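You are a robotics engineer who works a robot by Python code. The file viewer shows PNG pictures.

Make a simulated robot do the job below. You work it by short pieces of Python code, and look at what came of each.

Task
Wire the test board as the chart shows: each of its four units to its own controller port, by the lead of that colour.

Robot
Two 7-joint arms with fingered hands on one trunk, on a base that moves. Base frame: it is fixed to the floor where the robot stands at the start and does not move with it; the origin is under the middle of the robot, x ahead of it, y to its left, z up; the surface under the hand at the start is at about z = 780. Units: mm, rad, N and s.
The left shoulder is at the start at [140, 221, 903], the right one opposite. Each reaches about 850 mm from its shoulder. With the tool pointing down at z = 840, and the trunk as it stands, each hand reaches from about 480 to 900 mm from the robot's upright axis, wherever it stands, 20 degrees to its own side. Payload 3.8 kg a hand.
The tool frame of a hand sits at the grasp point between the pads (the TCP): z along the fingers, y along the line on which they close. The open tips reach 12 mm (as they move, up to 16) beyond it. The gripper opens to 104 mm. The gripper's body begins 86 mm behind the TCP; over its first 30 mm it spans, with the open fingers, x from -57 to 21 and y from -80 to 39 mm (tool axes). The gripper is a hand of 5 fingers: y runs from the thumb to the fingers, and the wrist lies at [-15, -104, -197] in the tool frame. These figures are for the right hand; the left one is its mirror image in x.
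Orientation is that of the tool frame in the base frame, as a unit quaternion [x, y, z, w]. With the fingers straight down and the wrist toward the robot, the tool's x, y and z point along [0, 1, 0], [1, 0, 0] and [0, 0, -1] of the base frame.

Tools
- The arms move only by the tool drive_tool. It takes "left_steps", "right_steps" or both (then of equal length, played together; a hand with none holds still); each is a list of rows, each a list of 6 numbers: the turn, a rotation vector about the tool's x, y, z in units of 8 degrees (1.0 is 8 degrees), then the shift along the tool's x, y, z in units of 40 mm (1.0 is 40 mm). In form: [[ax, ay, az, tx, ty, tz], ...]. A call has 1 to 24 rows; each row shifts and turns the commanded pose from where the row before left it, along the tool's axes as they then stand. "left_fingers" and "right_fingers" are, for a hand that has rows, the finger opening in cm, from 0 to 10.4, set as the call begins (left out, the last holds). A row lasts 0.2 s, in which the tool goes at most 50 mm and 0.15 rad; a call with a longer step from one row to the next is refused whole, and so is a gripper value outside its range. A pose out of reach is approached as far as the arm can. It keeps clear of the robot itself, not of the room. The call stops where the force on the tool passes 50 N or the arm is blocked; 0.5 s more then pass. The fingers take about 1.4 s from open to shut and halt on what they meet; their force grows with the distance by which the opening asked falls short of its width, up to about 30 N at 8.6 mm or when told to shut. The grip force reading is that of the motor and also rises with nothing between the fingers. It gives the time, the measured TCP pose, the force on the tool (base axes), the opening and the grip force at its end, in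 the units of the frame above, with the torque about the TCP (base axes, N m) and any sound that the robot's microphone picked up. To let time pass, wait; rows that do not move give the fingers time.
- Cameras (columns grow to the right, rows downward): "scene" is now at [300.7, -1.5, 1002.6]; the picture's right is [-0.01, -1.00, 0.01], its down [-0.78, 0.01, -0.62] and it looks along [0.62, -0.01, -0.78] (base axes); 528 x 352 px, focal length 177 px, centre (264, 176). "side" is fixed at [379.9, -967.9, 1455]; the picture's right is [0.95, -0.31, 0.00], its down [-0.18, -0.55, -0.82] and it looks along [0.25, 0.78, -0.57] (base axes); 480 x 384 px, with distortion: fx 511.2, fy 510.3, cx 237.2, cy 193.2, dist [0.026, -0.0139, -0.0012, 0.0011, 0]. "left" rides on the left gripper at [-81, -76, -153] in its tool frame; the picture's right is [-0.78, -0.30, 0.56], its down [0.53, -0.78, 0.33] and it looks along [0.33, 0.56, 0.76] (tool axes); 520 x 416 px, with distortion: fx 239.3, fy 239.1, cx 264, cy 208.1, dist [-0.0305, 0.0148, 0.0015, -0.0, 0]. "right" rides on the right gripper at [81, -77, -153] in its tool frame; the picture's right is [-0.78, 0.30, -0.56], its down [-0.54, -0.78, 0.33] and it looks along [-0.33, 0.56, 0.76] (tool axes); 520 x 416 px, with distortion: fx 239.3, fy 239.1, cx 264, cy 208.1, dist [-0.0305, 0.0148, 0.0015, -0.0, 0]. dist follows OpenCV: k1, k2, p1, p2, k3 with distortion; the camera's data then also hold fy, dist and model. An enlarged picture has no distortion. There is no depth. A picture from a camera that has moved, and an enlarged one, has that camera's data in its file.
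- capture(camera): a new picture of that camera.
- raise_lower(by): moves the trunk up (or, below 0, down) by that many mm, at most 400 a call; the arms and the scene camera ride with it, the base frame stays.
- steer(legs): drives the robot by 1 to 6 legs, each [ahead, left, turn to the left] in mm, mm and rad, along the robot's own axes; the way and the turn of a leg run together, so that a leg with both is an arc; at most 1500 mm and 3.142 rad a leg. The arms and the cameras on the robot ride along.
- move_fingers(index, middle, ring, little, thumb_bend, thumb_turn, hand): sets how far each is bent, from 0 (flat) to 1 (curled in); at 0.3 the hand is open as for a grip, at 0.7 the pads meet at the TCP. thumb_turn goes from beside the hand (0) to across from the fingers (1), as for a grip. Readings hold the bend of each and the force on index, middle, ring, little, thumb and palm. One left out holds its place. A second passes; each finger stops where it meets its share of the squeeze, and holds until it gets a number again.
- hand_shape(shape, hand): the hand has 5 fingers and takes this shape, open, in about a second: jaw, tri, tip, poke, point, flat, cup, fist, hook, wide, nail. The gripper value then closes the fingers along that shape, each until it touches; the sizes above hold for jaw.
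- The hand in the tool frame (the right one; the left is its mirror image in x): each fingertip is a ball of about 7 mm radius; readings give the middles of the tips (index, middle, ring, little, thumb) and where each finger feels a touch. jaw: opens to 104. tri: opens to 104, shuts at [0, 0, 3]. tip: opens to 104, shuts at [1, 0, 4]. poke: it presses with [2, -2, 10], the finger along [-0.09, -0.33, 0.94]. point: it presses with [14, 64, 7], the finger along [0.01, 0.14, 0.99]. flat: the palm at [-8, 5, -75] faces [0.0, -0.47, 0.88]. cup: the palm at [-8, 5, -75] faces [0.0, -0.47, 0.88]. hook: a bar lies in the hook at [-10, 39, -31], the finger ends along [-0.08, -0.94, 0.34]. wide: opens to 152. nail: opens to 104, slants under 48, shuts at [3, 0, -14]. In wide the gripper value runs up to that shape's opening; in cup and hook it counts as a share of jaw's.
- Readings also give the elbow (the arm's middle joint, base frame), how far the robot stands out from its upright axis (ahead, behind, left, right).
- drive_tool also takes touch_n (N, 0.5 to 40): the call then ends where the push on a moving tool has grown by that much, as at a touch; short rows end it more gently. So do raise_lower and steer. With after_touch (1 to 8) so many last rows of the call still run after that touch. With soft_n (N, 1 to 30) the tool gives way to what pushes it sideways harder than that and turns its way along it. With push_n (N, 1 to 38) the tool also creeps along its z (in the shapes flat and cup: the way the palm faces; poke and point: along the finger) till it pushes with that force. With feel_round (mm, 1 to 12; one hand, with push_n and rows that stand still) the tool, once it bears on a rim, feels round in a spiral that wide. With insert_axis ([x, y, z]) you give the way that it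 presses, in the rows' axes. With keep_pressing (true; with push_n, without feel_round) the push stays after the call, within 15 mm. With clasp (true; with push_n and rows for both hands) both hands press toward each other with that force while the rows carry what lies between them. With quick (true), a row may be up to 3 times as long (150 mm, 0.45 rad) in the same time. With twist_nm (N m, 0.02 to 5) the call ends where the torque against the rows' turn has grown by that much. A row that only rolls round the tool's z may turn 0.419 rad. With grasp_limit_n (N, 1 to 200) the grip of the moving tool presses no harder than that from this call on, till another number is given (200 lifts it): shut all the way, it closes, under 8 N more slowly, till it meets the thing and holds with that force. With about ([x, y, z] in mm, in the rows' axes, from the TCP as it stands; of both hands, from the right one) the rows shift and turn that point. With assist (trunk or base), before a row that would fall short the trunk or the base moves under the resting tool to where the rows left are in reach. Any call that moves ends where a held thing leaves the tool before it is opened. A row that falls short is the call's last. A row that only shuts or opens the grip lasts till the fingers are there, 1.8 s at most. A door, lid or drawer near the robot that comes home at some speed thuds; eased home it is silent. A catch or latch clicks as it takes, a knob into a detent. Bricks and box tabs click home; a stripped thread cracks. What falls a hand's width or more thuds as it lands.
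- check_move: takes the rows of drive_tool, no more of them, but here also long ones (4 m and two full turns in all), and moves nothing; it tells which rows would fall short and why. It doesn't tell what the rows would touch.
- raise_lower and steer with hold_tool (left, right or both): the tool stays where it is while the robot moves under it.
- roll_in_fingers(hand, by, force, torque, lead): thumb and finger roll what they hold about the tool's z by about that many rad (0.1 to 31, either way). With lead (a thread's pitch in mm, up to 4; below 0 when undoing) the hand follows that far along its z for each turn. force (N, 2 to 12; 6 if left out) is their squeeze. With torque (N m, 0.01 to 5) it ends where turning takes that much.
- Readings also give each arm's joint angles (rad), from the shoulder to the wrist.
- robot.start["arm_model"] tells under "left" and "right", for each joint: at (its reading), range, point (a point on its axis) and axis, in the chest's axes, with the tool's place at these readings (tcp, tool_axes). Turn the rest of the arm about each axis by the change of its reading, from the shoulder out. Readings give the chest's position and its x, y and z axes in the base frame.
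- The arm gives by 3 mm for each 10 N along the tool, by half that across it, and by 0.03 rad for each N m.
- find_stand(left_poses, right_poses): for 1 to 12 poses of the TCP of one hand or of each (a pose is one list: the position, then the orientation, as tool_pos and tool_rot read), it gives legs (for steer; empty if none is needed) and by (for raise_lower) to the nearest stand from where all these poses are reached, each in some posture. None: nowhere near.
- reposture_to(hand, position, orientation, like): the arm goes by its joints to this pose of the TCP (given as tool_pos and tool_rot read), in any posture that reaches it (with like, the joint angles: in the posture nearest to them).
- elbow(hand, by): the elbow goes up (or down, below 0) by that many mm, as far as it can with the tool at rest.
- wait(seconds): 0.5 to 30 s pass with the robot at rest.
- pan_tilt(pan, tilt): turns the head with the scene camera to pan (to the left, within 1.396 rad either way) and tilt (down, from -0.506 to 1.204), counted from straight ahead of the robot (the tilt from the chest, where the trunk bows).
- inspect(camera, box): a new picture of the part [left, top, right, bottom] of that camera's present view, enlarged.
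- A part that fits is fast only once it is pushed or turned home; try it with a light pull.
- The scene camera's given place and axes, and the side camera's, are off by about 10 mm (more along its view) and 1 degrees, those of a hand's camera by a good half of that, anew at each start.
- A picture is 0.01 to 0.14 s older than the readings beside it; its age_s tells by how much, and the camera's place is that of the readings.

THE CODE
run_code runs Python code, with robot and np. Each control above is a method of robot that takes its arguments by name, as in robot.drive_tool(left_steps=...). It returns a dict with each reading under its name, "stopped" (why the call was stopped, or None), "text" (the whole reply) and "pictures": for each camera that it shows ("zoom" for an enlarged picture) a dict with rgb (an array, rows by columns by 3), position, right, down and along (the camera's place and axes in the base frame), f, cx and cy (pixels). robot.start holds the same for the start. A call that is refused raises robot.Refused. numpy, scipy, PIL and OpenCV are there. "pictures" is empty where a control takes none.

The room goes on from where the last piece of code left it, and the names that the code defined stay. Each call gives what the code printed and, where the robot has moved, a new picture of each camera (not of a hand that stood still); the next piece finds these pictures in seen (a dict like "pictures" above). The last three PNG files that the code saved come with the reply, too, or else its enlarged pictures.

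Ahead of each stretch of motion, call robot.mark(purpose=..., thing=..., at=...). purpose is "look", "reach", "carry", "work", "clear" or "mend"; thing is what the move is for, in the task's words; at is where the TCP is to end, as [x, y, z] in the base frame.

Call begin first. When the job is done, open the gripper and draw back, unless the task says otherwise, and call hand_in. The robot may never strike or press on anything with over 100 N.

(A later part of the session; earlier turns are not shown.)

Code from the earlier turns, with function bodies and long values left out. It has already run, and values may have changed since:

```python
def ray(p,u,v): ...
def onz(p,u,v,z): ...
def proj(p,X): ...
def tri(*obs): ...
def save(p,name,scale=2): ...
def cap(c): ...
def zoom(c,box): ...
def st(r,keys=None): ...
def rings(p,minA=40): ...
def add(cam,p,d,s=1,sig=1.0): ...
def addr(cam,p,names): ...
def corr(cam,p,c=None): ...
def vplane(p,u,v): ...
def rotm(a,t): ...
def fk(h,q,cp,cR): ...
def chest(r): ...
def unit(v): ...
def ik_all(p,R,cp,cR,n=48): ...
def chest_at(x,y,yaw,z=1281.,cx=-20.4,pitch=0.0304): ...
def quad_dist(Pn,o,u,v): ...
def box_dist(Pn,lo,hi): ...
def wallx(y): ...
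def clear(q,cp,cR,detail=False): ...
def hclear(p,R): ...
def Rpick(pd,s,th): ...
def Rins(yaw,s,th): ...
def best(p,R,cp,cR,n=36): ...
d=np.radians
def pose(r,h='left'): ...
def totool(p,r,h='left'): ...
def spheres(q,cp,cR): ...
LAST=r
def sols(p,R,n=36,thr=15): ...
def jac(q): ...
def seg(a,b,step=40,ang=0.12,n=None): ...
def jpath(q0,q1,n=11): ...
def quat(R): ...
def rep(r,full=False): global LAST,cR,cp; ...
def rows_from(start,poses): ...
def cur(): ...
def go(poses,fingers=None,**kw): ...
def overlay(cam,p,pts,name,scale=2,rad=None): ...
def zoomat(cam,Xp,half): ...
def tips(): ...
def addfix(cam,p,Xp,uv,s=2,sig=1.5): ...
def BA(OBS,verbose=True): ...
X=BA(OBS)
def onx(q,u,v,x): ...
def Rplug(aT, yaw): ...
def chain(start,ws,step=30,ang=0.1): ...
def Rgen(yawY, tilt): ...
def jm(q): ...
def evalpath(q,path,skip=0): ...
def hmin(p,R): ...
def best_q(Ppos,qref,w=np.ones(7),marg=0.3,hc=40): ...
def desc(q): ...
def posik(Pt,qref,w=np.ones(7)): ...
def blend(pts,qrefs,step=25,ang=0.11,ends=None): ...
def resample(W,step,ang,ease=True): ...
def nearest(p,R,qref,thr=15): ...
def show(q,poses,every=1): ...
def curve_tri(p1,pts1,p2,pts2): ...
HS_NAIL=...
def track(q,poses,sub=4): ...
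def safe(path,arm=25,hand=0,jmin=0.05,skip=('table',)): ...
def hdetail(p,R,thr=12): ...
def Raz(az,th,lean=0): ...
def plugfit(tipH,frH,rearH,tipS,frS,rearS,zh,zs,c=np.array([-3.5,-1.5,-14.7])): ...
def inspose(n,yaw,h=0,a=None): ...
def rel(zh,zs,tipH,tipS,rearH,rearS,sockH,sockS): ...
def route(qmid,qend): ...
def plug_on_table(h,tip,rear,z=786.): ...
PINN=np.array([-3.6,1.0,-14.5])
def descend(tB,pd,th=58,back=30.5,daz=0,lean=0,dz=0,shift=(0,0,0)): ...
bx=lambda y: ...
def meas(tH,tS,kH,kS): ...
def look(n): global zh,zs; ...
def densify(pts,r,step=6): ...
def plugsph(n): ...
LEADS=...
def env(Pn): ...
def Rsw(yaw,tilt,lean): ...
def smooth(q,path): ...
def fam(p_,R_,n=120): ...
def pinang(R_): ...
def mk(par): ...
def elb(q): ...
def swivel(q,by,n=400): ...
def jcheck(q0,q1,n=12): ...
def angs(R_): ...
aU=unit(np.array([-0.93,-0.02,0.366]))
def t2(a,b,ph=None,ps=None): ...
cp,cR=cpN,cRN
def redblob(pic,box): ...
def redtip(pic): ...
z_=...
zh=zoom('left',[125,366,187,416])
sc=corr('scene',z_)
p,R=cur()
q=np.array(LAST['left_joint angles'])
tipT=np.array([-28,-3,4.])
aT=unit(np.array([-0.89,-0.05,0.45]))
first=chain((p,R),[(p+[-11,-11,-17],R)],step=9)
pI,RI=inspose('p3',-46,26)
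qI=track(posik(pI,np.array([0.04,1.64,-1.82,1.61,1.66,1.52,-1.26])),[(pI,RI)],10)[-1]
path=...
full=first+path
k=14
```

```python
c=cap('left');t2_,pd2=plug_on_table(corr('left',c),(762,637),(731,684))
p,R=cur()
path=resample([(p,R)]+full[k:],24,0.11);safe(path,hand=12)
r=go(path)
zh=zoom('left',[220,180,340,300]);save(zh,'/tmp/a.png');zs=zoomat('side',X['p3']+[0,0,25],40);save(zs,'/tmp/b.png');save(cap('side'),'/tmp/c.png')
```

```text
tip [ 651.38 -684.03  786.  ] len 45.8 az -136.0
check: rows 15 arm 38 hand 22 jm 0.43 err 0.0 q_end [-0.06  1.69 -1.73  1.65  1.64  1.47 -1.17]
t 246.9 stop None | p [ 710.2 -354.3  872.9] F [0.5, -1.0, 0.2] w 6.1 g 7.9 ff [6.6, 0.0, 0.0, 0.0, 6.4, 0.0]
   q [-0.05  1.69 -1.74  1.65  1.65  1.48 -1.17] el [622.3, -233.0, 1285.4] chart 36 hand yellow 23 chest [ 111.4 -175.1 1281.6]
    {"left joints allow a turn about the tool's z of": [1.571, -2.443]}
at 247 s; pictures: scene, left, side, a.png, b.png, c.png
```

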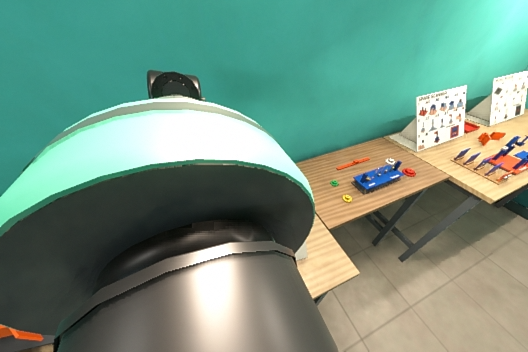

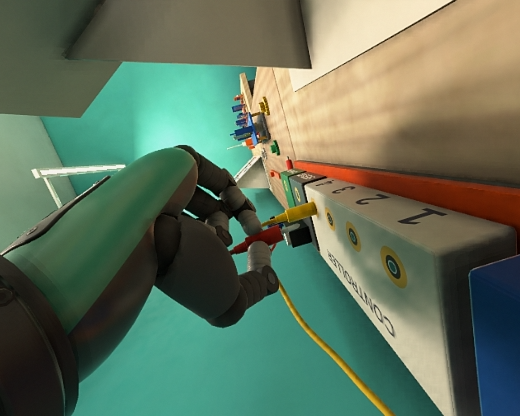

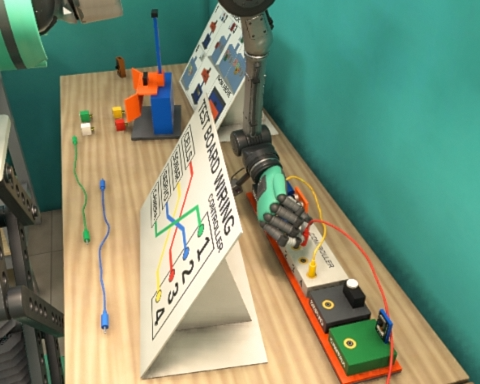

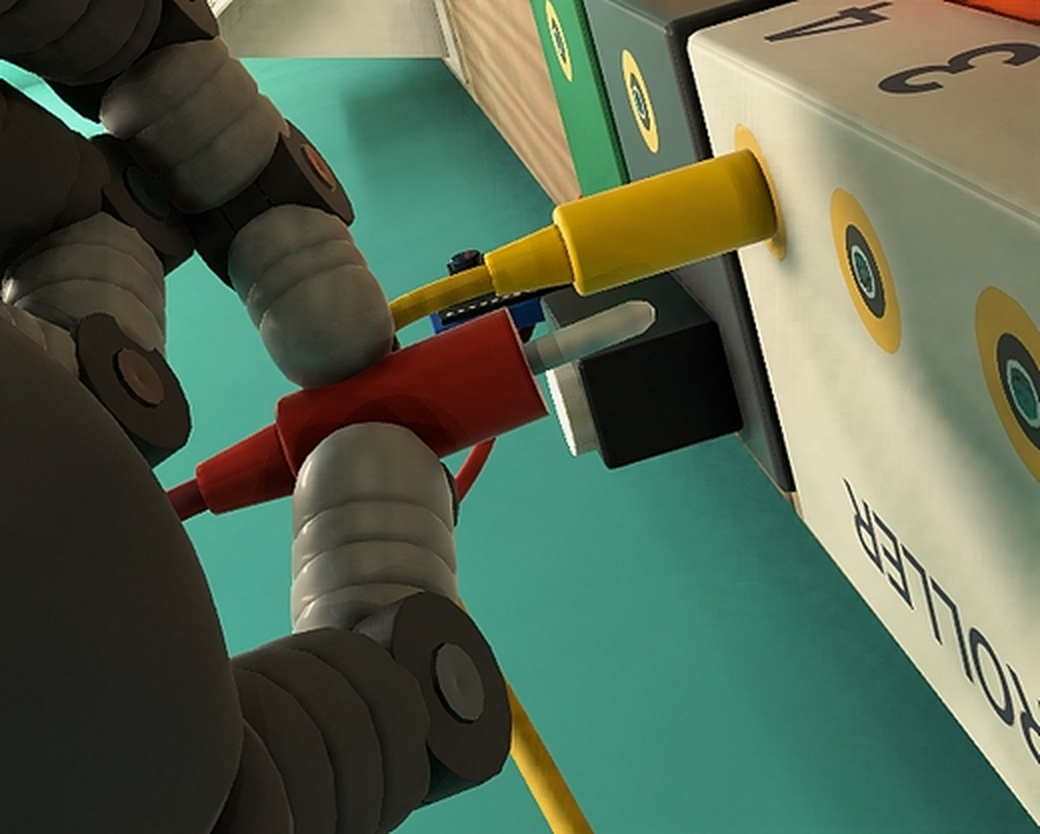

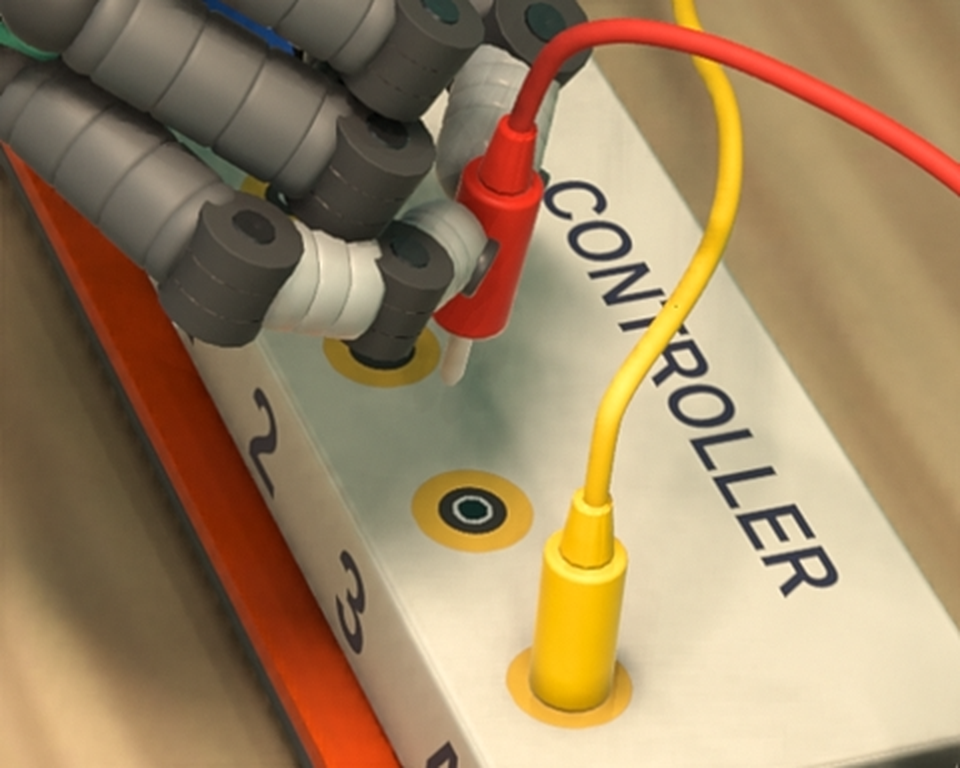

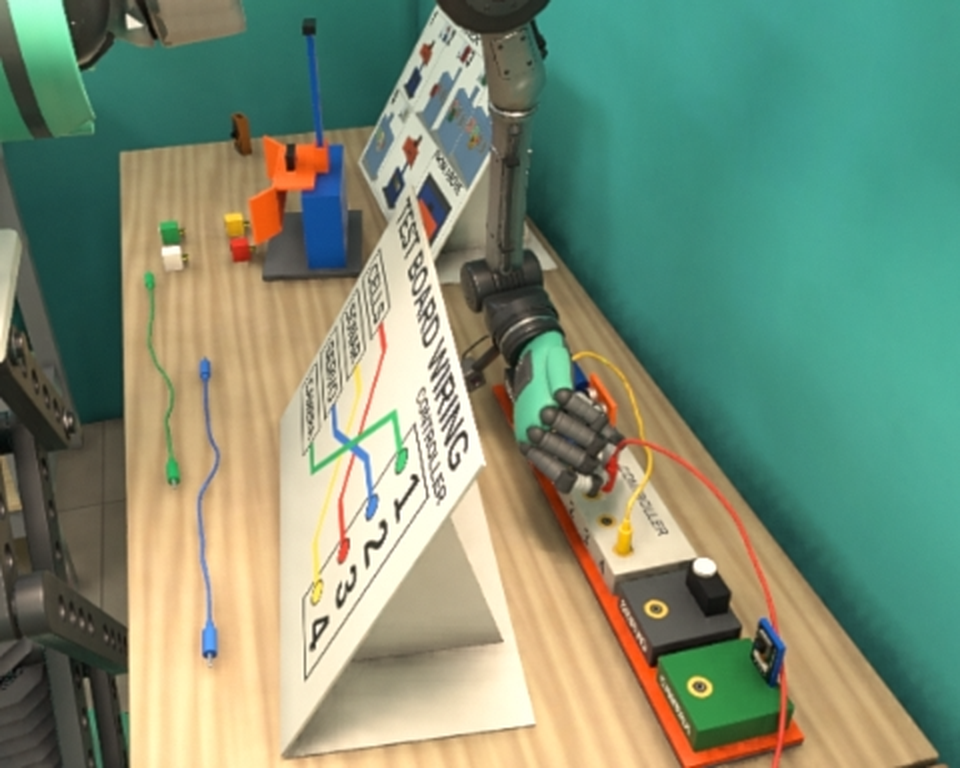

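```python
t,a,k=rel(zh,zs,(655,312),(451,384),(206,488),(519,127),(866,271),(472,510))
```

```text
tip [ 701.31 -344.47  842.29] [0.0, 0.0] sock [ 704.86 -348.07  819.32] [0.0, 0.0] rear [0.3, 0.3] len 49.9
tip-sock [-3.55  3.61 22.97] axis [-0.1   0.06 -0.99] tilt 7.0 aT [-0.94 -0.02  0.34] theta 70.0 tipT [-33.24  -1.97   1.96]
at 247 s; pictures: none, as the robot has not moved
```

```python
def approach(t,a,k,yaw,h=3.5,cap_=68.3):
    global tipT,aT
    p,R=cur();tipT=R.T@(t-p);aa=R.T@a
    th=np.degrees(np.arccos(aa[2]))
    if th>cap_: aa=np.r_[unit(aa[:2])*np.sin(d(cap_)),np.cos(d(cap_))]
    aT=aa;Rn_=Rplug(aT,d(yaw));pn_=k+[0,0,h]-Rn_@tipT
    c=hclear(pn_+[0,0,-h-16],Rn_);print('deep',{k_:v for k_,v in c.items() if v<40})
    qq=track(LAST['left_joint angles'],seg((p,R),(pn_+[0,0,-h-16],Rn_),10))[-1];print('arm',int(clear(qq,cp,cR)),qq)
    return seg((p,R),(pn_,Rn_),step=7,ang=0.04)
path=approach(t,a,k,-47)
r=go(path);look('p3')
```

```text
deep {'table': 7, 'board': 9, 'yellow': 7}
arm 32 [-0.05  1.52 -1.74  1.48  1.68  1.52 -1.25]
t 248.2 stop None | p [ 710.3 -356.1  854.5] F [1.2, -0.6, -0.3] w 6.1 g 8.0 ff [6.7, 0.0, 0.0, 0.1, 6.5, 0.0]
   q [-0.05  1.58 -1.74  1.55  1.67  1.52 -1.26] el [623.0, -231.3, 1259.0] chart 35 hand yellow 18 chest [ 111.4 -175.1 1281.6]
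    {"left joints allow a turn about the tool's z of": [1.396, -2.793]}
at 248 s; pictures: scene, left, side, a.png, b.png
```

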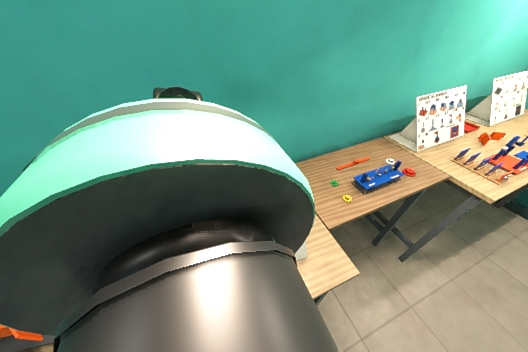

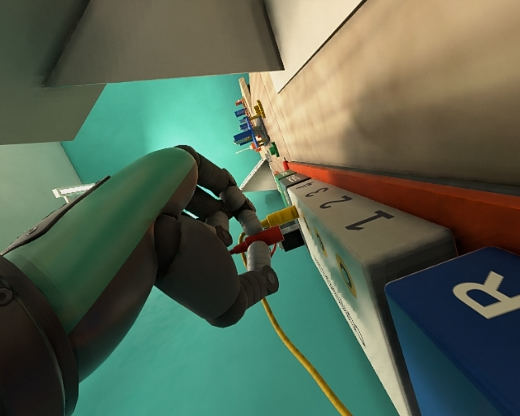

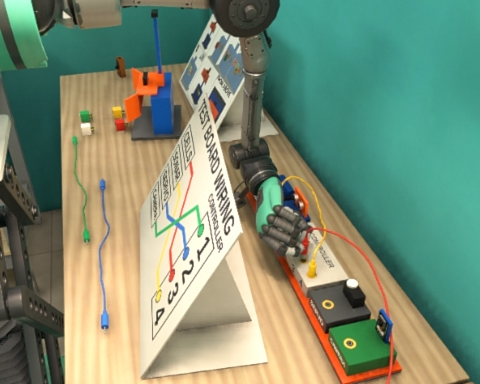

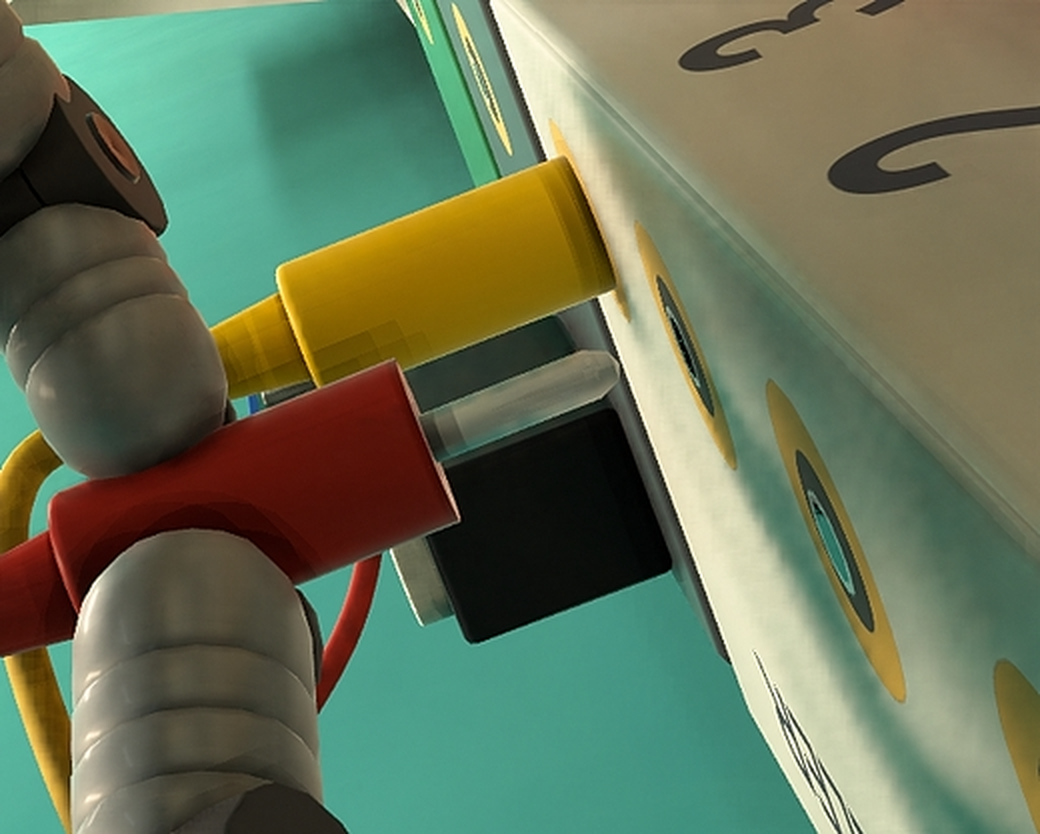

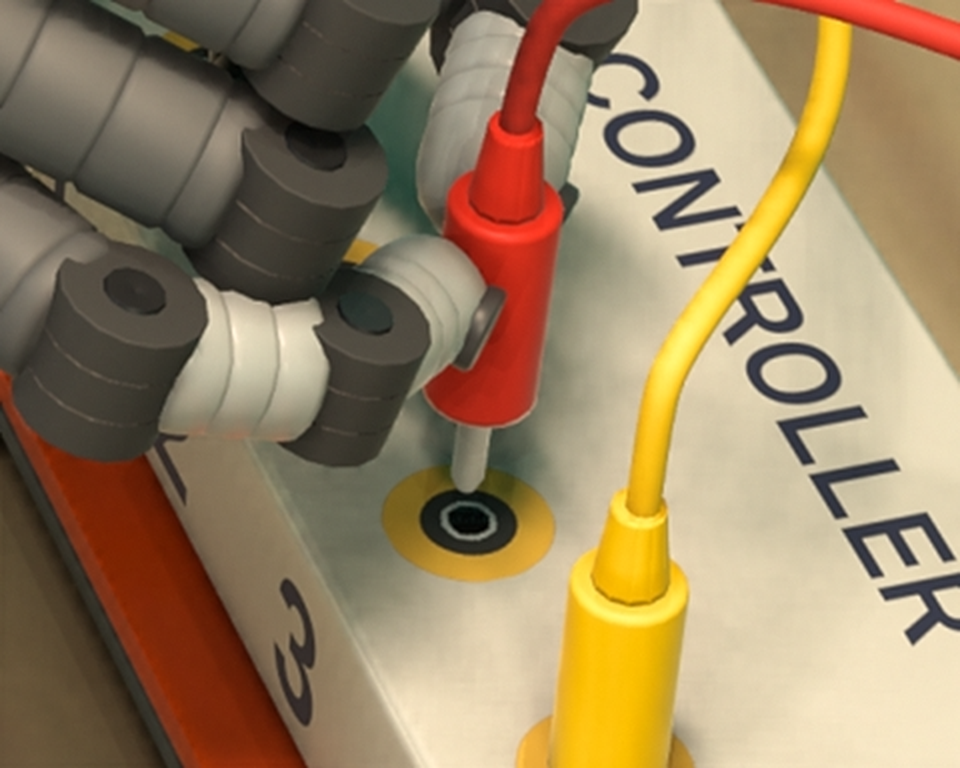

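```python
t,k=meas((619,369),(467,491),(686,346),(468,520))
def lower(t,k,name):
    p,R=cur();o=(k-t)*[1,1,0];h=(t-k)[2]
    assert np.linalg.norm(o)<2.5
    robot.mark(purpose='work',thing=name,at=[float(v) for v in p+o+[0,0,-h-13]])
    rows=[(p+o+[0,0,-0.4*h],R),(p+o+[0,0,-0.8*h],R)]+[(p+o+[0,0,-h-1-2*i],R) for i in range(6)]
    return go(rows,touch_n=3)
r=lower(t,k,'press the red plug into controller port 3');look('p3')
```

```text
[ 704.29 -348.32  823.95] [ 704.63 -348.15  819.34] tip-sock [-0.34 -0.17  4.61] [0.0, 0.0] [0.2, 0.2]
t 250.2 stop stopped in row 7 (left hand): the force on the tool changed by as much as was asked; the commanded pose now lies on the row's line, as far along as the tool got | p [ 710.  -356.7  844.7] F [0.8, -1.0, -1.1] w 5.1 g 11.2 ff [9.8, 0.0, 0.0, 0.0, 9.2, 0.0]
   q [-0.06  1.55 -1.73  1.52  1.68  1.52 -1.26] el [624.3, -232.9, 1250.6] chart 33 hand yellow 13 chest [ 111.4 -175.2 1281.6]
    {"left joints allow a turn about the tool's z of": [1.396, -3.84], 'stopped in row 7 (left hand)': "the force on the tool changed by as much as was asked; the commanded pose now lies on the row's line, as far along as the tool got"}
at 250 s; pictures: scene, left, side, a.png, b.png
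```

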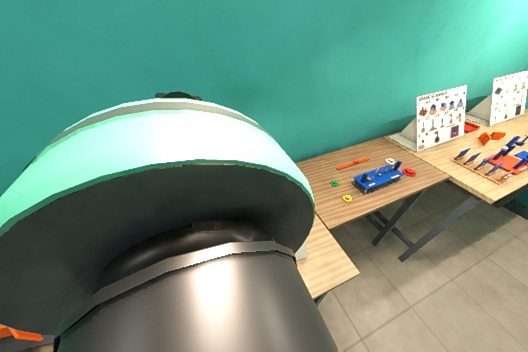

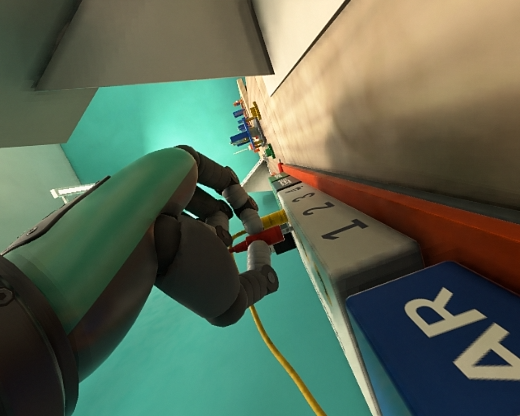

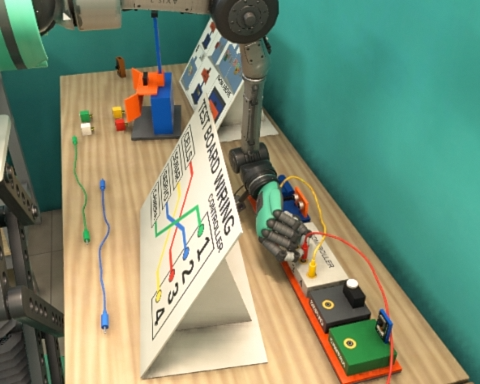

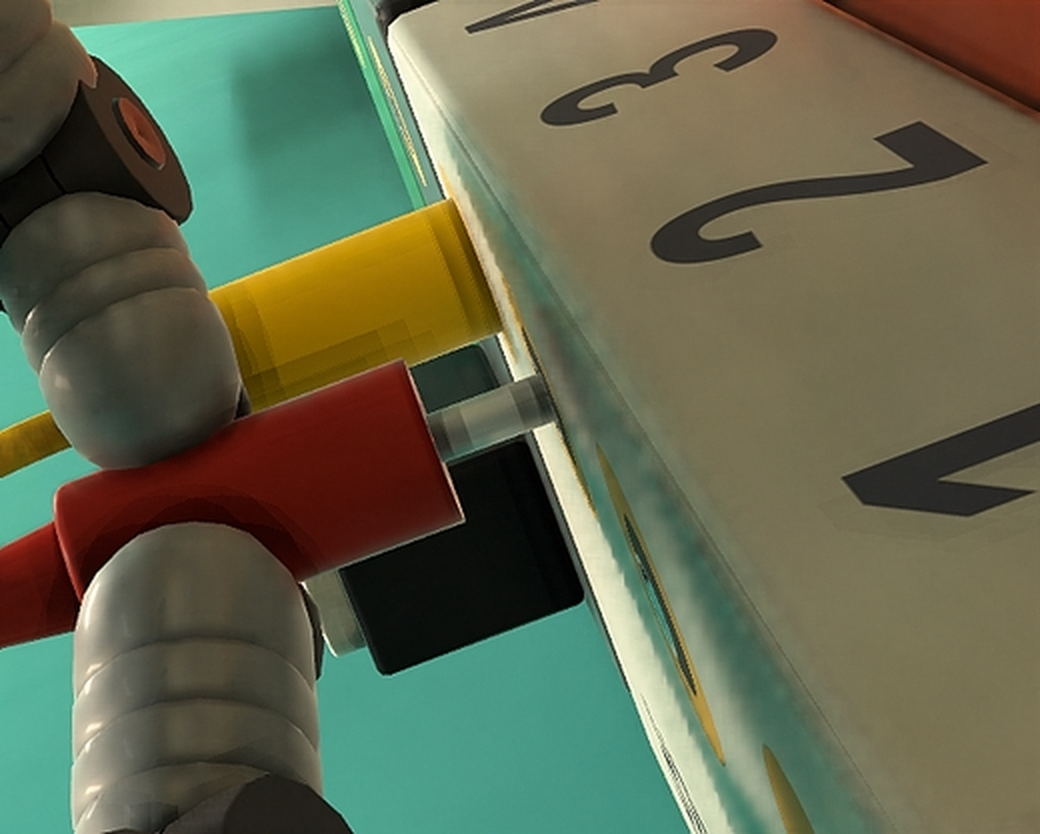

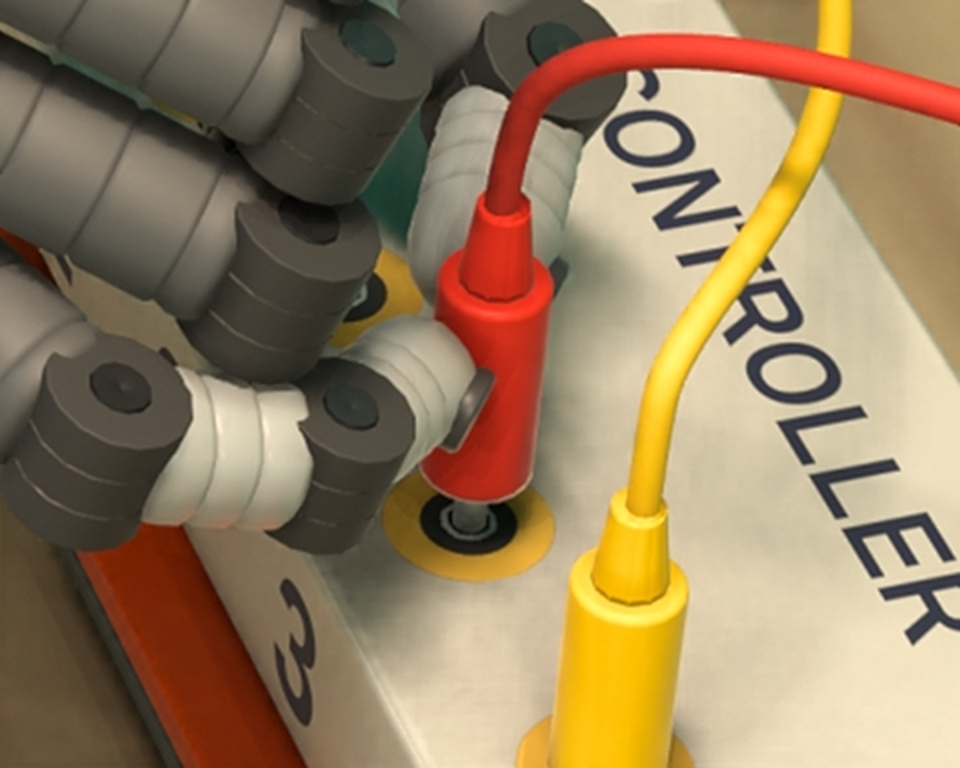

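```python
def press(n,depth=15):
    p,R=cur()
    r=go([(p+[0,0,-depth*i/6],R) for i in range(1,7)],touch_n=15)
    if 'snap' in str(r.get('heard')):
        F=LAST['left_ft_force'][2];up=max(3,(F+2.5)*0.5);p,R=cur()
        r=go([(p+[0,0,up*i/3],R) for i in range(1,4)]+[(p+[0,0,up],R)]*2)
    look(n);return r
r=press('p3')
```

```text
t 251.8 stop None | p [ 710.9 -356.5  834. ] F [0.0, 0.9, 9.3] w 5.5 g 17.0 ff [15.0, 0.1, 0.0, 0.0, 15.1, 0.0]
   q [-0.06  1.51 -1.73  1.47  1.68  1.52 -1.25] el [622.4, -234.2, 1234.1] chart 31 hand yellow 5 chest [ 110.9 -174.2 1283.2]
    {"left joints allow a turn about the tool's z of": [1.396, -3.84], 'heard': 'snap'}
t 252.9 stop None | p [ 709.5 -356.7  834.2] F [0.2, 2.4, -3.4] w 4.9 g 17.0 ff [14.5, 0.0, 0.0, 0.0, 15.8, 0.1]
   q [-0.06  1.52 -1.73  1.48  1.68  1.52 -1.25] el [621.0, -231.6, 1236.5] chart 33 hand table 7 chest [ 112.3 -174.5 1283.1]
    {"left joints allow a turn about the tool's z of": [1.396, -3.84]}
at 253 s; pictures: scene, left, side, a.png, b.png
```

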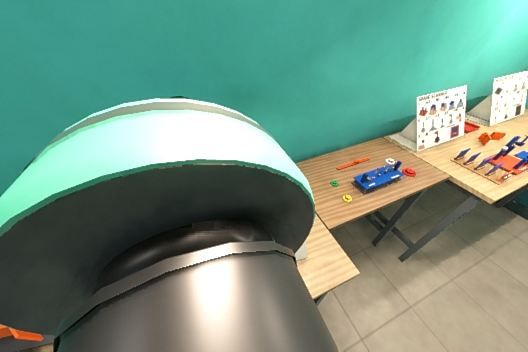

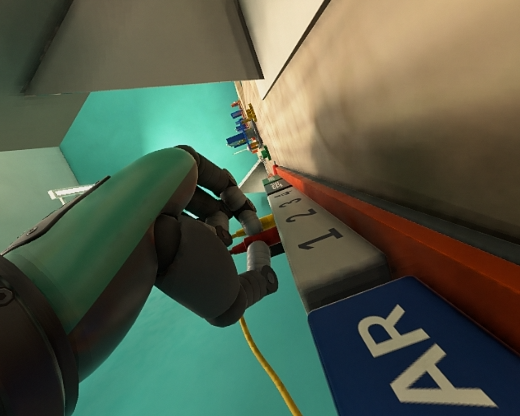

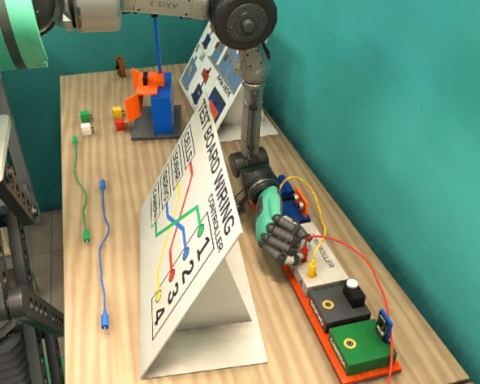

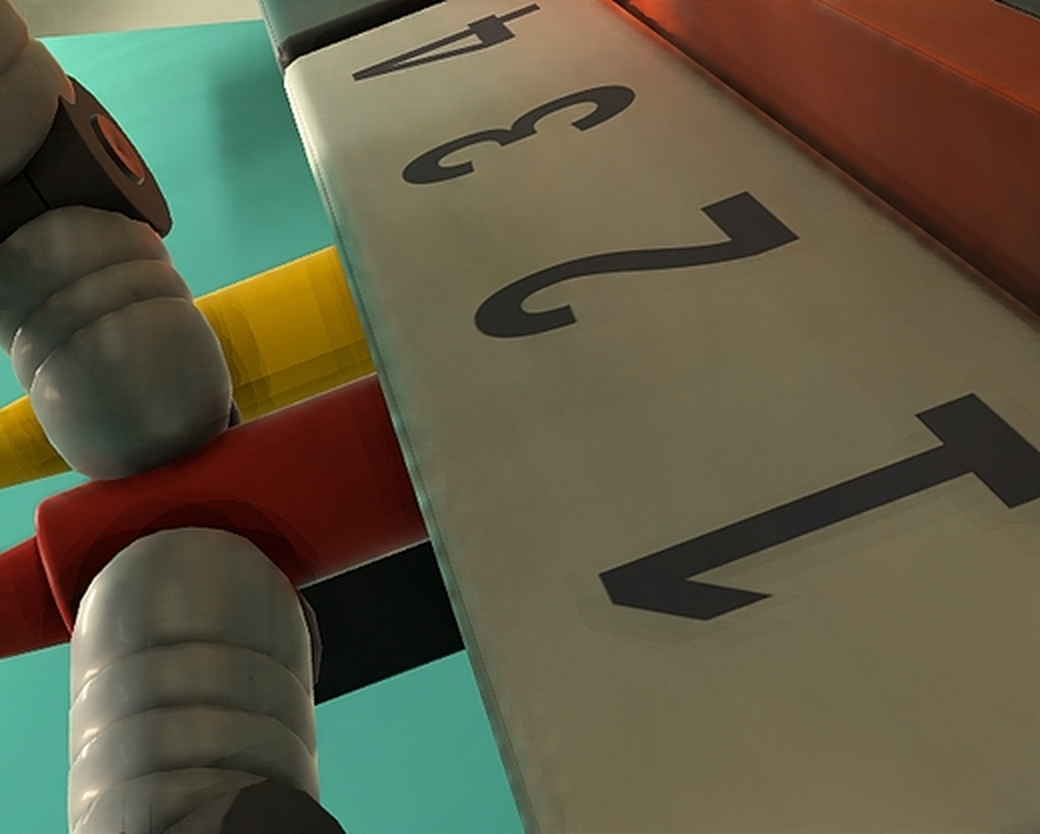

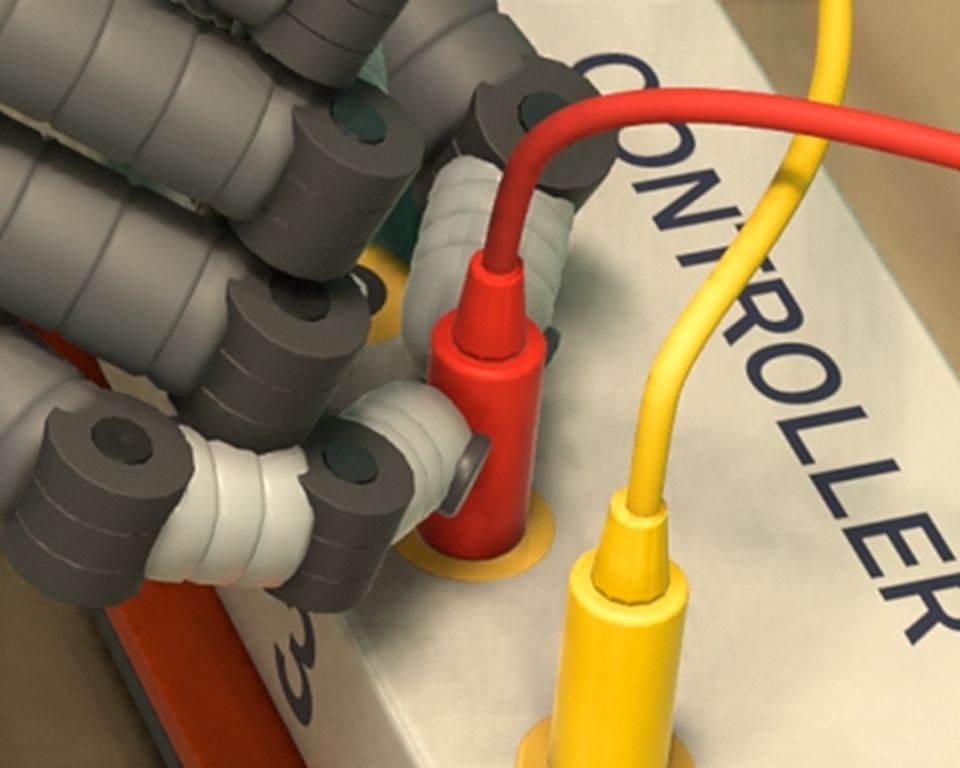

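```python
HS=HS_NAIL
LEADS['red']=np.r_[plugsph('p3'),densify([(705,-348,857),(708,-352,874),(725,-375,884),(750,-430,875),(762,-500,850),(750,-570,815),(715,-625,788)],2)]
def retreat(yaw,up=70):
    p,R=cur();e=np.array([np.cos(d(yaw)),np.sin(d(yaw)),0])
    return chain((p,R),[(p-e*12+[0,0,8],R),(p-e*22+[0,0,30],R),(p-e*12+[4,0,up],R)],step=8)
p,R=cur();q=np.array(LAST['left_joint angles'])
ret=retreat(-47);q1=track(q,ret)[-1]
tB=np.array([653,-680,786.]);azB=-130
Rn=Raz(d(azB),d(59));g=tB-30.5*np.array([np.cos(d(azB)),np.sin(d(azB)),0]);g[2]=790;pn=g-Rn@PINN
print(hclear(pn,Rn))
for c,qq in sorted([(c,qq) for c,qq in sols(pn,Rn,100) if qq[4]+qq[6]>0 and qq[2]<0.3 and qq[0]<1.3],key=lambda x:x[1][0]+x[1][2])[::2]: print(int(c),qq,elb(qq).round())
```

```text
{'chart': 111, 'gusset': 179, 'wall': 122, 'table': 2, 'board': 15, 'parts': 21, 'chart2': 638, 'scanner': 687, 'yellow': 93, 'red': 1}
58 [ 1.3   1.17 -2.48  1.14  2.11  0.34  0.85] [ 587. -354. 1220.]
59 [ 1.16  1.22 -2.25  1.14  2.1   0.28  0.75] [ 593. -339. 1213.]
58 [ 0.97  1.26 -1.97  1.14  2.12  0.23  0.62] [ 597. -324. 1204.]
55 [ 0.74  1.28 -1.64  1.14  2.18  0.18  0.44] [ 598. -309. 1194.]
52 [ 0.49  1.27 -1.31  1.14  2.35  0.13  0.17] [ 599. -295. 1183.]
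48 [ 0.28  1.24 -1.    1.14 -0.41 -0.09  2.82] [ 597. -282. 1171.]
44 [ 0.2   1.22 -0.87  1.14 -0.1  -0.08  2.45] [ 595. -276. 1165.]
30 [ 0.06  1.17 -0.64  1.14  0.52 -0.09  1.72] [ 591. -265. 1152.]
16 [-0.03  1.11 -0.46  1.14  0.84 -0.14  1.28] [ 585. -255. 1138.]
at 253 s; pictures: none, as the robot has not moved
```

```python
Hv=(pn+[0,0,80],Rn)
for qref in ([0.97,1.5,-1.97,1.4,2.1,0.3,0.62],[0.5,1.55,-1.5,1.4,2.2,0.25,0.5],[1.25,1.4,-2.4,1.4,2.1,0.4,0.8]):
    qH=track(posik(Hv[0],np.array(qref)),[Hv],10)[-1]
    path=blend([ret[-1][0],[722,-400,962],[715,-530,965],[680,-635,915],Hv[0]],[q1,None,0.4*q1+0.6*qH,None,qH],step=36,ang=0.135,ends=(ret[-1][1],Rn))
    dn=chain(Hv,[(pn,Rn)],step=10)
    m,qs=smooth(q1,path+dn);print(len(path),round(m,2),evalpath(q1,path),qs[-1],int(clear(qs[-1],cp,cR)))
```

```text
21 1.28 {'jm': np.float64(0.05), 'arm': 15, 'hand': -24, 'err': np.float64(0.0), 'q': array([ 1.63,  1.47, -2.46,  1.43,  2.79,  0.17, -0.12])} [ 1.06  1.24 -2.11  1.14  2.11  0.26  0.68] 59
21 1.25 {'jm': np.float64(0.03), 'arm': 15, 'hand': -24, 'err': np.float64(0.0), 'q': array([ 1.59,  1.48, -2.42,  1.43,  2.81,  0.17, -0.15])} [ 1.04  1.25 -2.07  1.14  2.11  0.25  0.66] 59
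21 1.2 {'jm': np.float64(0.01), 'arm': 15, 'hand': -25, 'err': np.float64(0.0), 'q': array([ 1.55,  1.48, -2.36,  1.43,  2.84,  0.17, -0.19])} [ 1.    1.25 -2.01  1.14  2.12  0.24  0.64] 58
at 253 s; pictures: none, as the robot has not moved
```

```python
p,R=cur()
robot.mark(purpose='clear',thing='red plug in port 3',at=[float(v) for v in ret[-1][0]])
safe(ret,hand=-1)
r=go([(p+[0,0,-1.5],R)]*2,fingers=2.4)
p,R=cur();r=go(resample([(p,R)]+ret,20,0.1))
zh=zoomat('left',np.array([670,-660,786.]),35);save(zh,'/tmp/a.png');save(zoom('scene',[280,150,355,200]),'/tmp/b.png');save(zoom('side',[280,210,440,384]),'/tmp/c.png')
```

```text
check: rows 12 arm 22 hand 13 jm 0.44 err 0.0 q_end [-0.08  1.75 -1.74  1.73  1.64  1.56 -1.28]
Traceback (most recent call last):
  File "code174", line 3, in <module>
    safe(ret,hand=-1)
    ~~~~^^^^^^^^^^^^^
  File "code58", line 22, in safe
    assert c>=arm and h>=hand and j>=jmin and er<2,'unsafe'
           ^^^^^^^^^^^^^^^^^^^^^^^^^^^^^^^^^^^^^^^
AssertionError: unsafe
at 253 s; pictures: none, as the robot has not moved
```

```python
def retreat(yaw,up=70):
    p,R=cur();e=np.array([np.cos(d(yaw)),np.sin(d(yaw)),0])
    return chain((p,R),[(p-e*8+[0,2,8],R),(p-e*12+[0,5,32],R),(p-e*4+[6,2,up],R)],step=8)
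ret=retreat(-47);safe(ret,hand=-1)
p,R=cur()
r=go([(p+[0,0,-1.5],R)]*2,fingers=2.4)
p,R=cur();r=go(resample([(p,R)]+ret,20,0.1))
zh=zoomat('left',np.array([670,-660,786.]),35);save(zh,'/tmp/a.png');save(zoom('scene',[280,150,355,200]),'/tmp/b.png');save(zoom('side',[280,210,440,384]),'/tmp/c.png')
```

```text
check: rows 12 arm 27 hand 11 jm 0.44 err 0.0 q_end [-0.08  1.75 -1.74  1.7   1.64  1.55 -1.26]
t 254.5 stop None | p [ 708.6 -356.7  834.8] F [0.5, -0.4, -0.3] w 24.4 g 0.1 ff [0.1, 0.1, 0.0, 0.0, 0.0, 0.0]
   q [-0.06  1.52 -1.73  1.48  1.68  1.52 -1.26] el [621.0, -231.6, 1236.5] chart 31 hand table 7 chest [ 111.8 -174.8 1283.1]
    {"left joints allow a turn about the tool's z of": [1.396, -3.84]}
t 256.1 stop None | p [ 713.6 -351.4  903.2] F [0.0, 0.0, 0.8] w 24.4 g 0.0 ff [0.0, 0.1, 0.0, 0.1, 0.0, 0.0]
   q [-0.09  1.74 -1.73  1.7   1.65  1.55 -1.25] el [622.9, -236.5, 1302.5] chart 37 hand red 36 chest [ 111.7 -175.1 1281.8]
    {"left joints allow a turn about the tool's z of": [1.571, -2.793]}
at 256 s; pictures: scene, left, side, a.png, b.png, c.png
```

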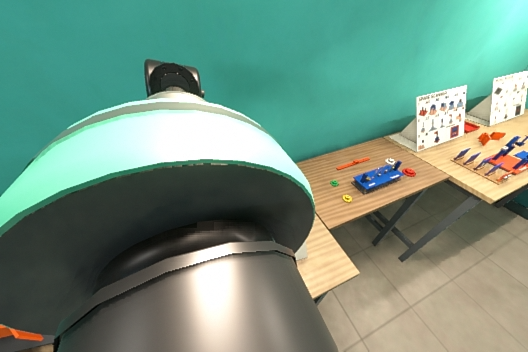

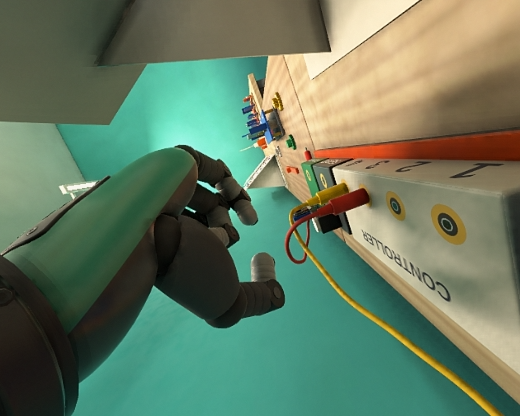

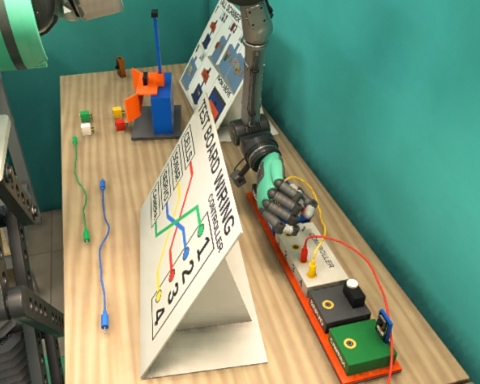

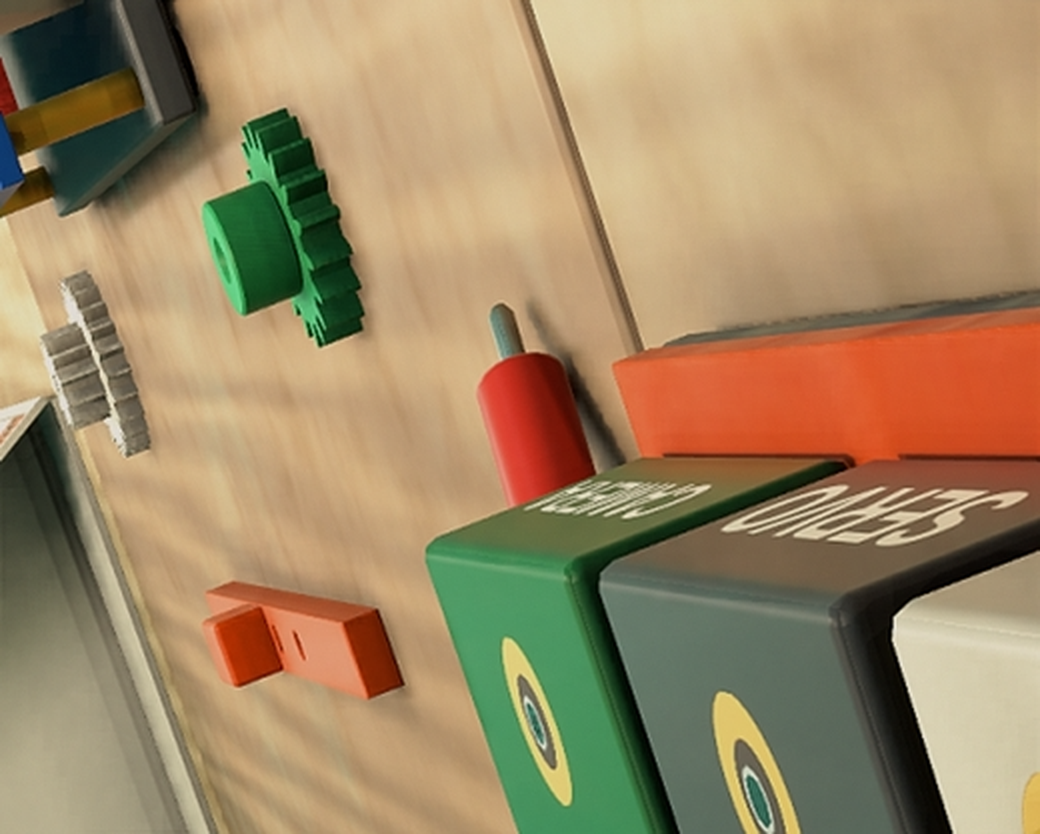

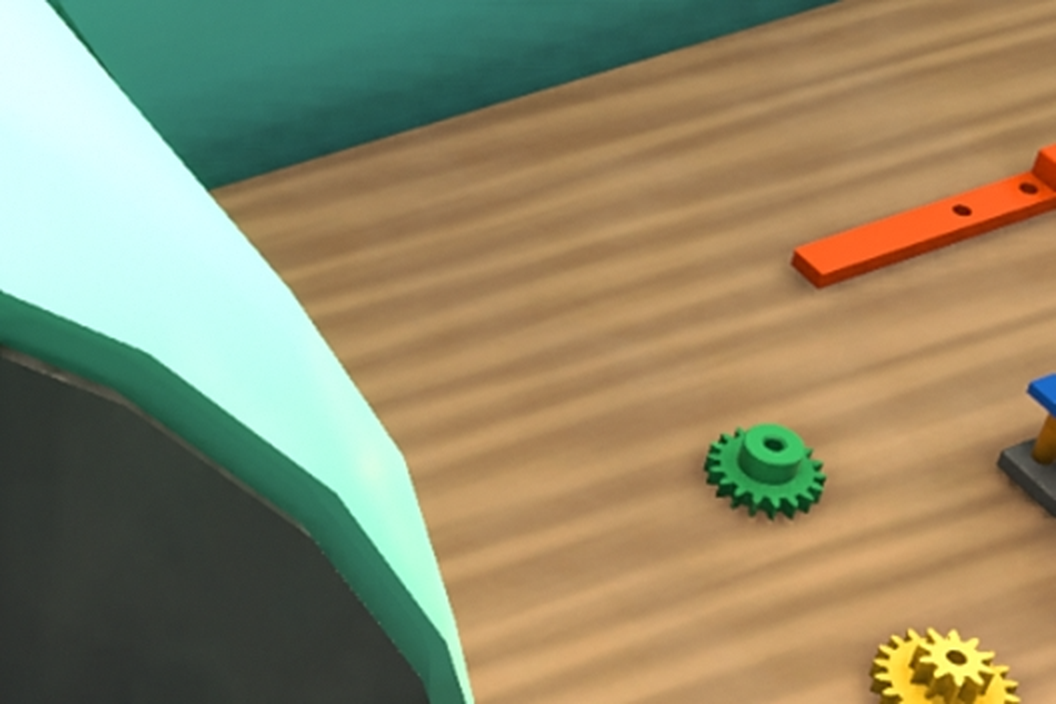

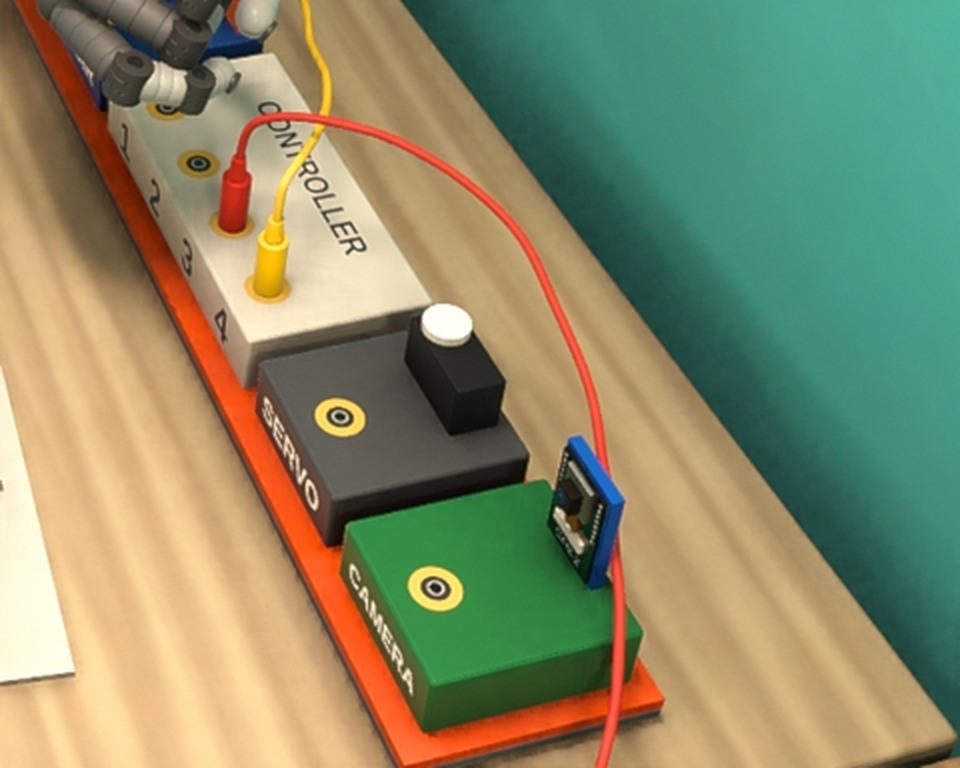

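```python
h=corr('left',zh);print(onz(h,499/2,306/2,786),onz(h,552/2,490/2,786),'gear',onz(h,220/2,258/2,796),'gap',onz(h,600/2,240/2,780))
tB,pdB=plug_on_table(h,(499,306),(552,490))
for tB_,azB in ((np.array([662,-668,786.]),-125),(np.array([662,-668,786.]),-135),(np.array([662,-660,786.]),-125)):
  for daz in (0,-8,-15):
    Rn=Raz(d(azB+daz),d(59));g=tB_-30.5*np.array([np.cos(d(azB)),np.sin(d(azB)),0]);g[2]=790;pn=g-Rn@PINN
    c=hclear(pn,Rn);print(g,azB,daz,{k:c[k] for k in('board','parts','red')},hdetail(pn,Rn,1))
```

```text
[ 655.22 -651.14  786.  ] [ 680.28 -657.41  786.  ] gear [ 628.86 -803.97  796.  ] gap [ 652.66 -613.67  780.  ]
tip [ 655.13 -651.33  786.  ] len 25.8 az 165.9
[ 679.49 -643.02  790.  ] -125 0 {'board': 8, 'parts': 17, 'red': -6} [('red', [26.0, 31.0, -35.0], 1), ('red', [42.0, 25.0, -45.0], -6)]
[ 679.49 -643.02  790.  ] -125 -8 {'board': 9, 'parts': 7, 'red': 0} [('red', [42.0, 25.0, -45.0], 0)]
[ 679.49 -643.02  790.  ] -125 -15 {'board': 5, 'parts': -1, 'red': -2} [('parts', [15.0, -35.0, -118.0], -1), ('red', [42.0, 0.0, -45.0], -2)]
[ 683.57 -646.43  790.  ] -135 0 {'board': 10, 'parts': 2, 'red': -3} [('red', [42.0, 0.0, -45.0], -3)]
[ 683.57 -646.43  790.  ] -135 -8 {'board': 7, 'parts': -4, 'red': -8} [('parts', [15.0, -71.0, -153.0], -1), ('parts', [15.0, -35.0, -118.0], -4), ('red', [42.0, 0.0, -45.0], -8)]
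[ 683.57 -646.43  790.  ] -135 -15 {'board': 6, 'parts': -8, 'red': -3} [('parts', [15.0, -71.0, -153.0], -8), ('parts', [15.0, -35.0, -118.0], -6), ('red', [42.0, 0.0, -45.0], -3)]
[ 679.49 -635.02  790.  ] -125 0 {'board': 0, 'parts': 16, 'red': -5} [('board', [40.0, 25.0, -82.0], 0), ('red', [26.0, 31.0, -35.0], -5), ('red', [42.0, 25.0, -45.0], -5)]
[ 679.49 -635.02  790.  ] -125 -8 {'board': 3, 'parts': 6, 'red': -4} [('red', [26.0, 31.0, -35.0], 0), ('red', [42.0, 25.0, -45.0], -4)]
[ 679.49 -635.02  790.  ] -125 -15 {'board': -2, 'parts': -3, 'red': 2} [('board', [-2.0, -45.0, -56.0], -2), ('parts', [15.0, -35.0, -118.0], -3)]
at 256 s; pictures: none, as the robot has not moved
```

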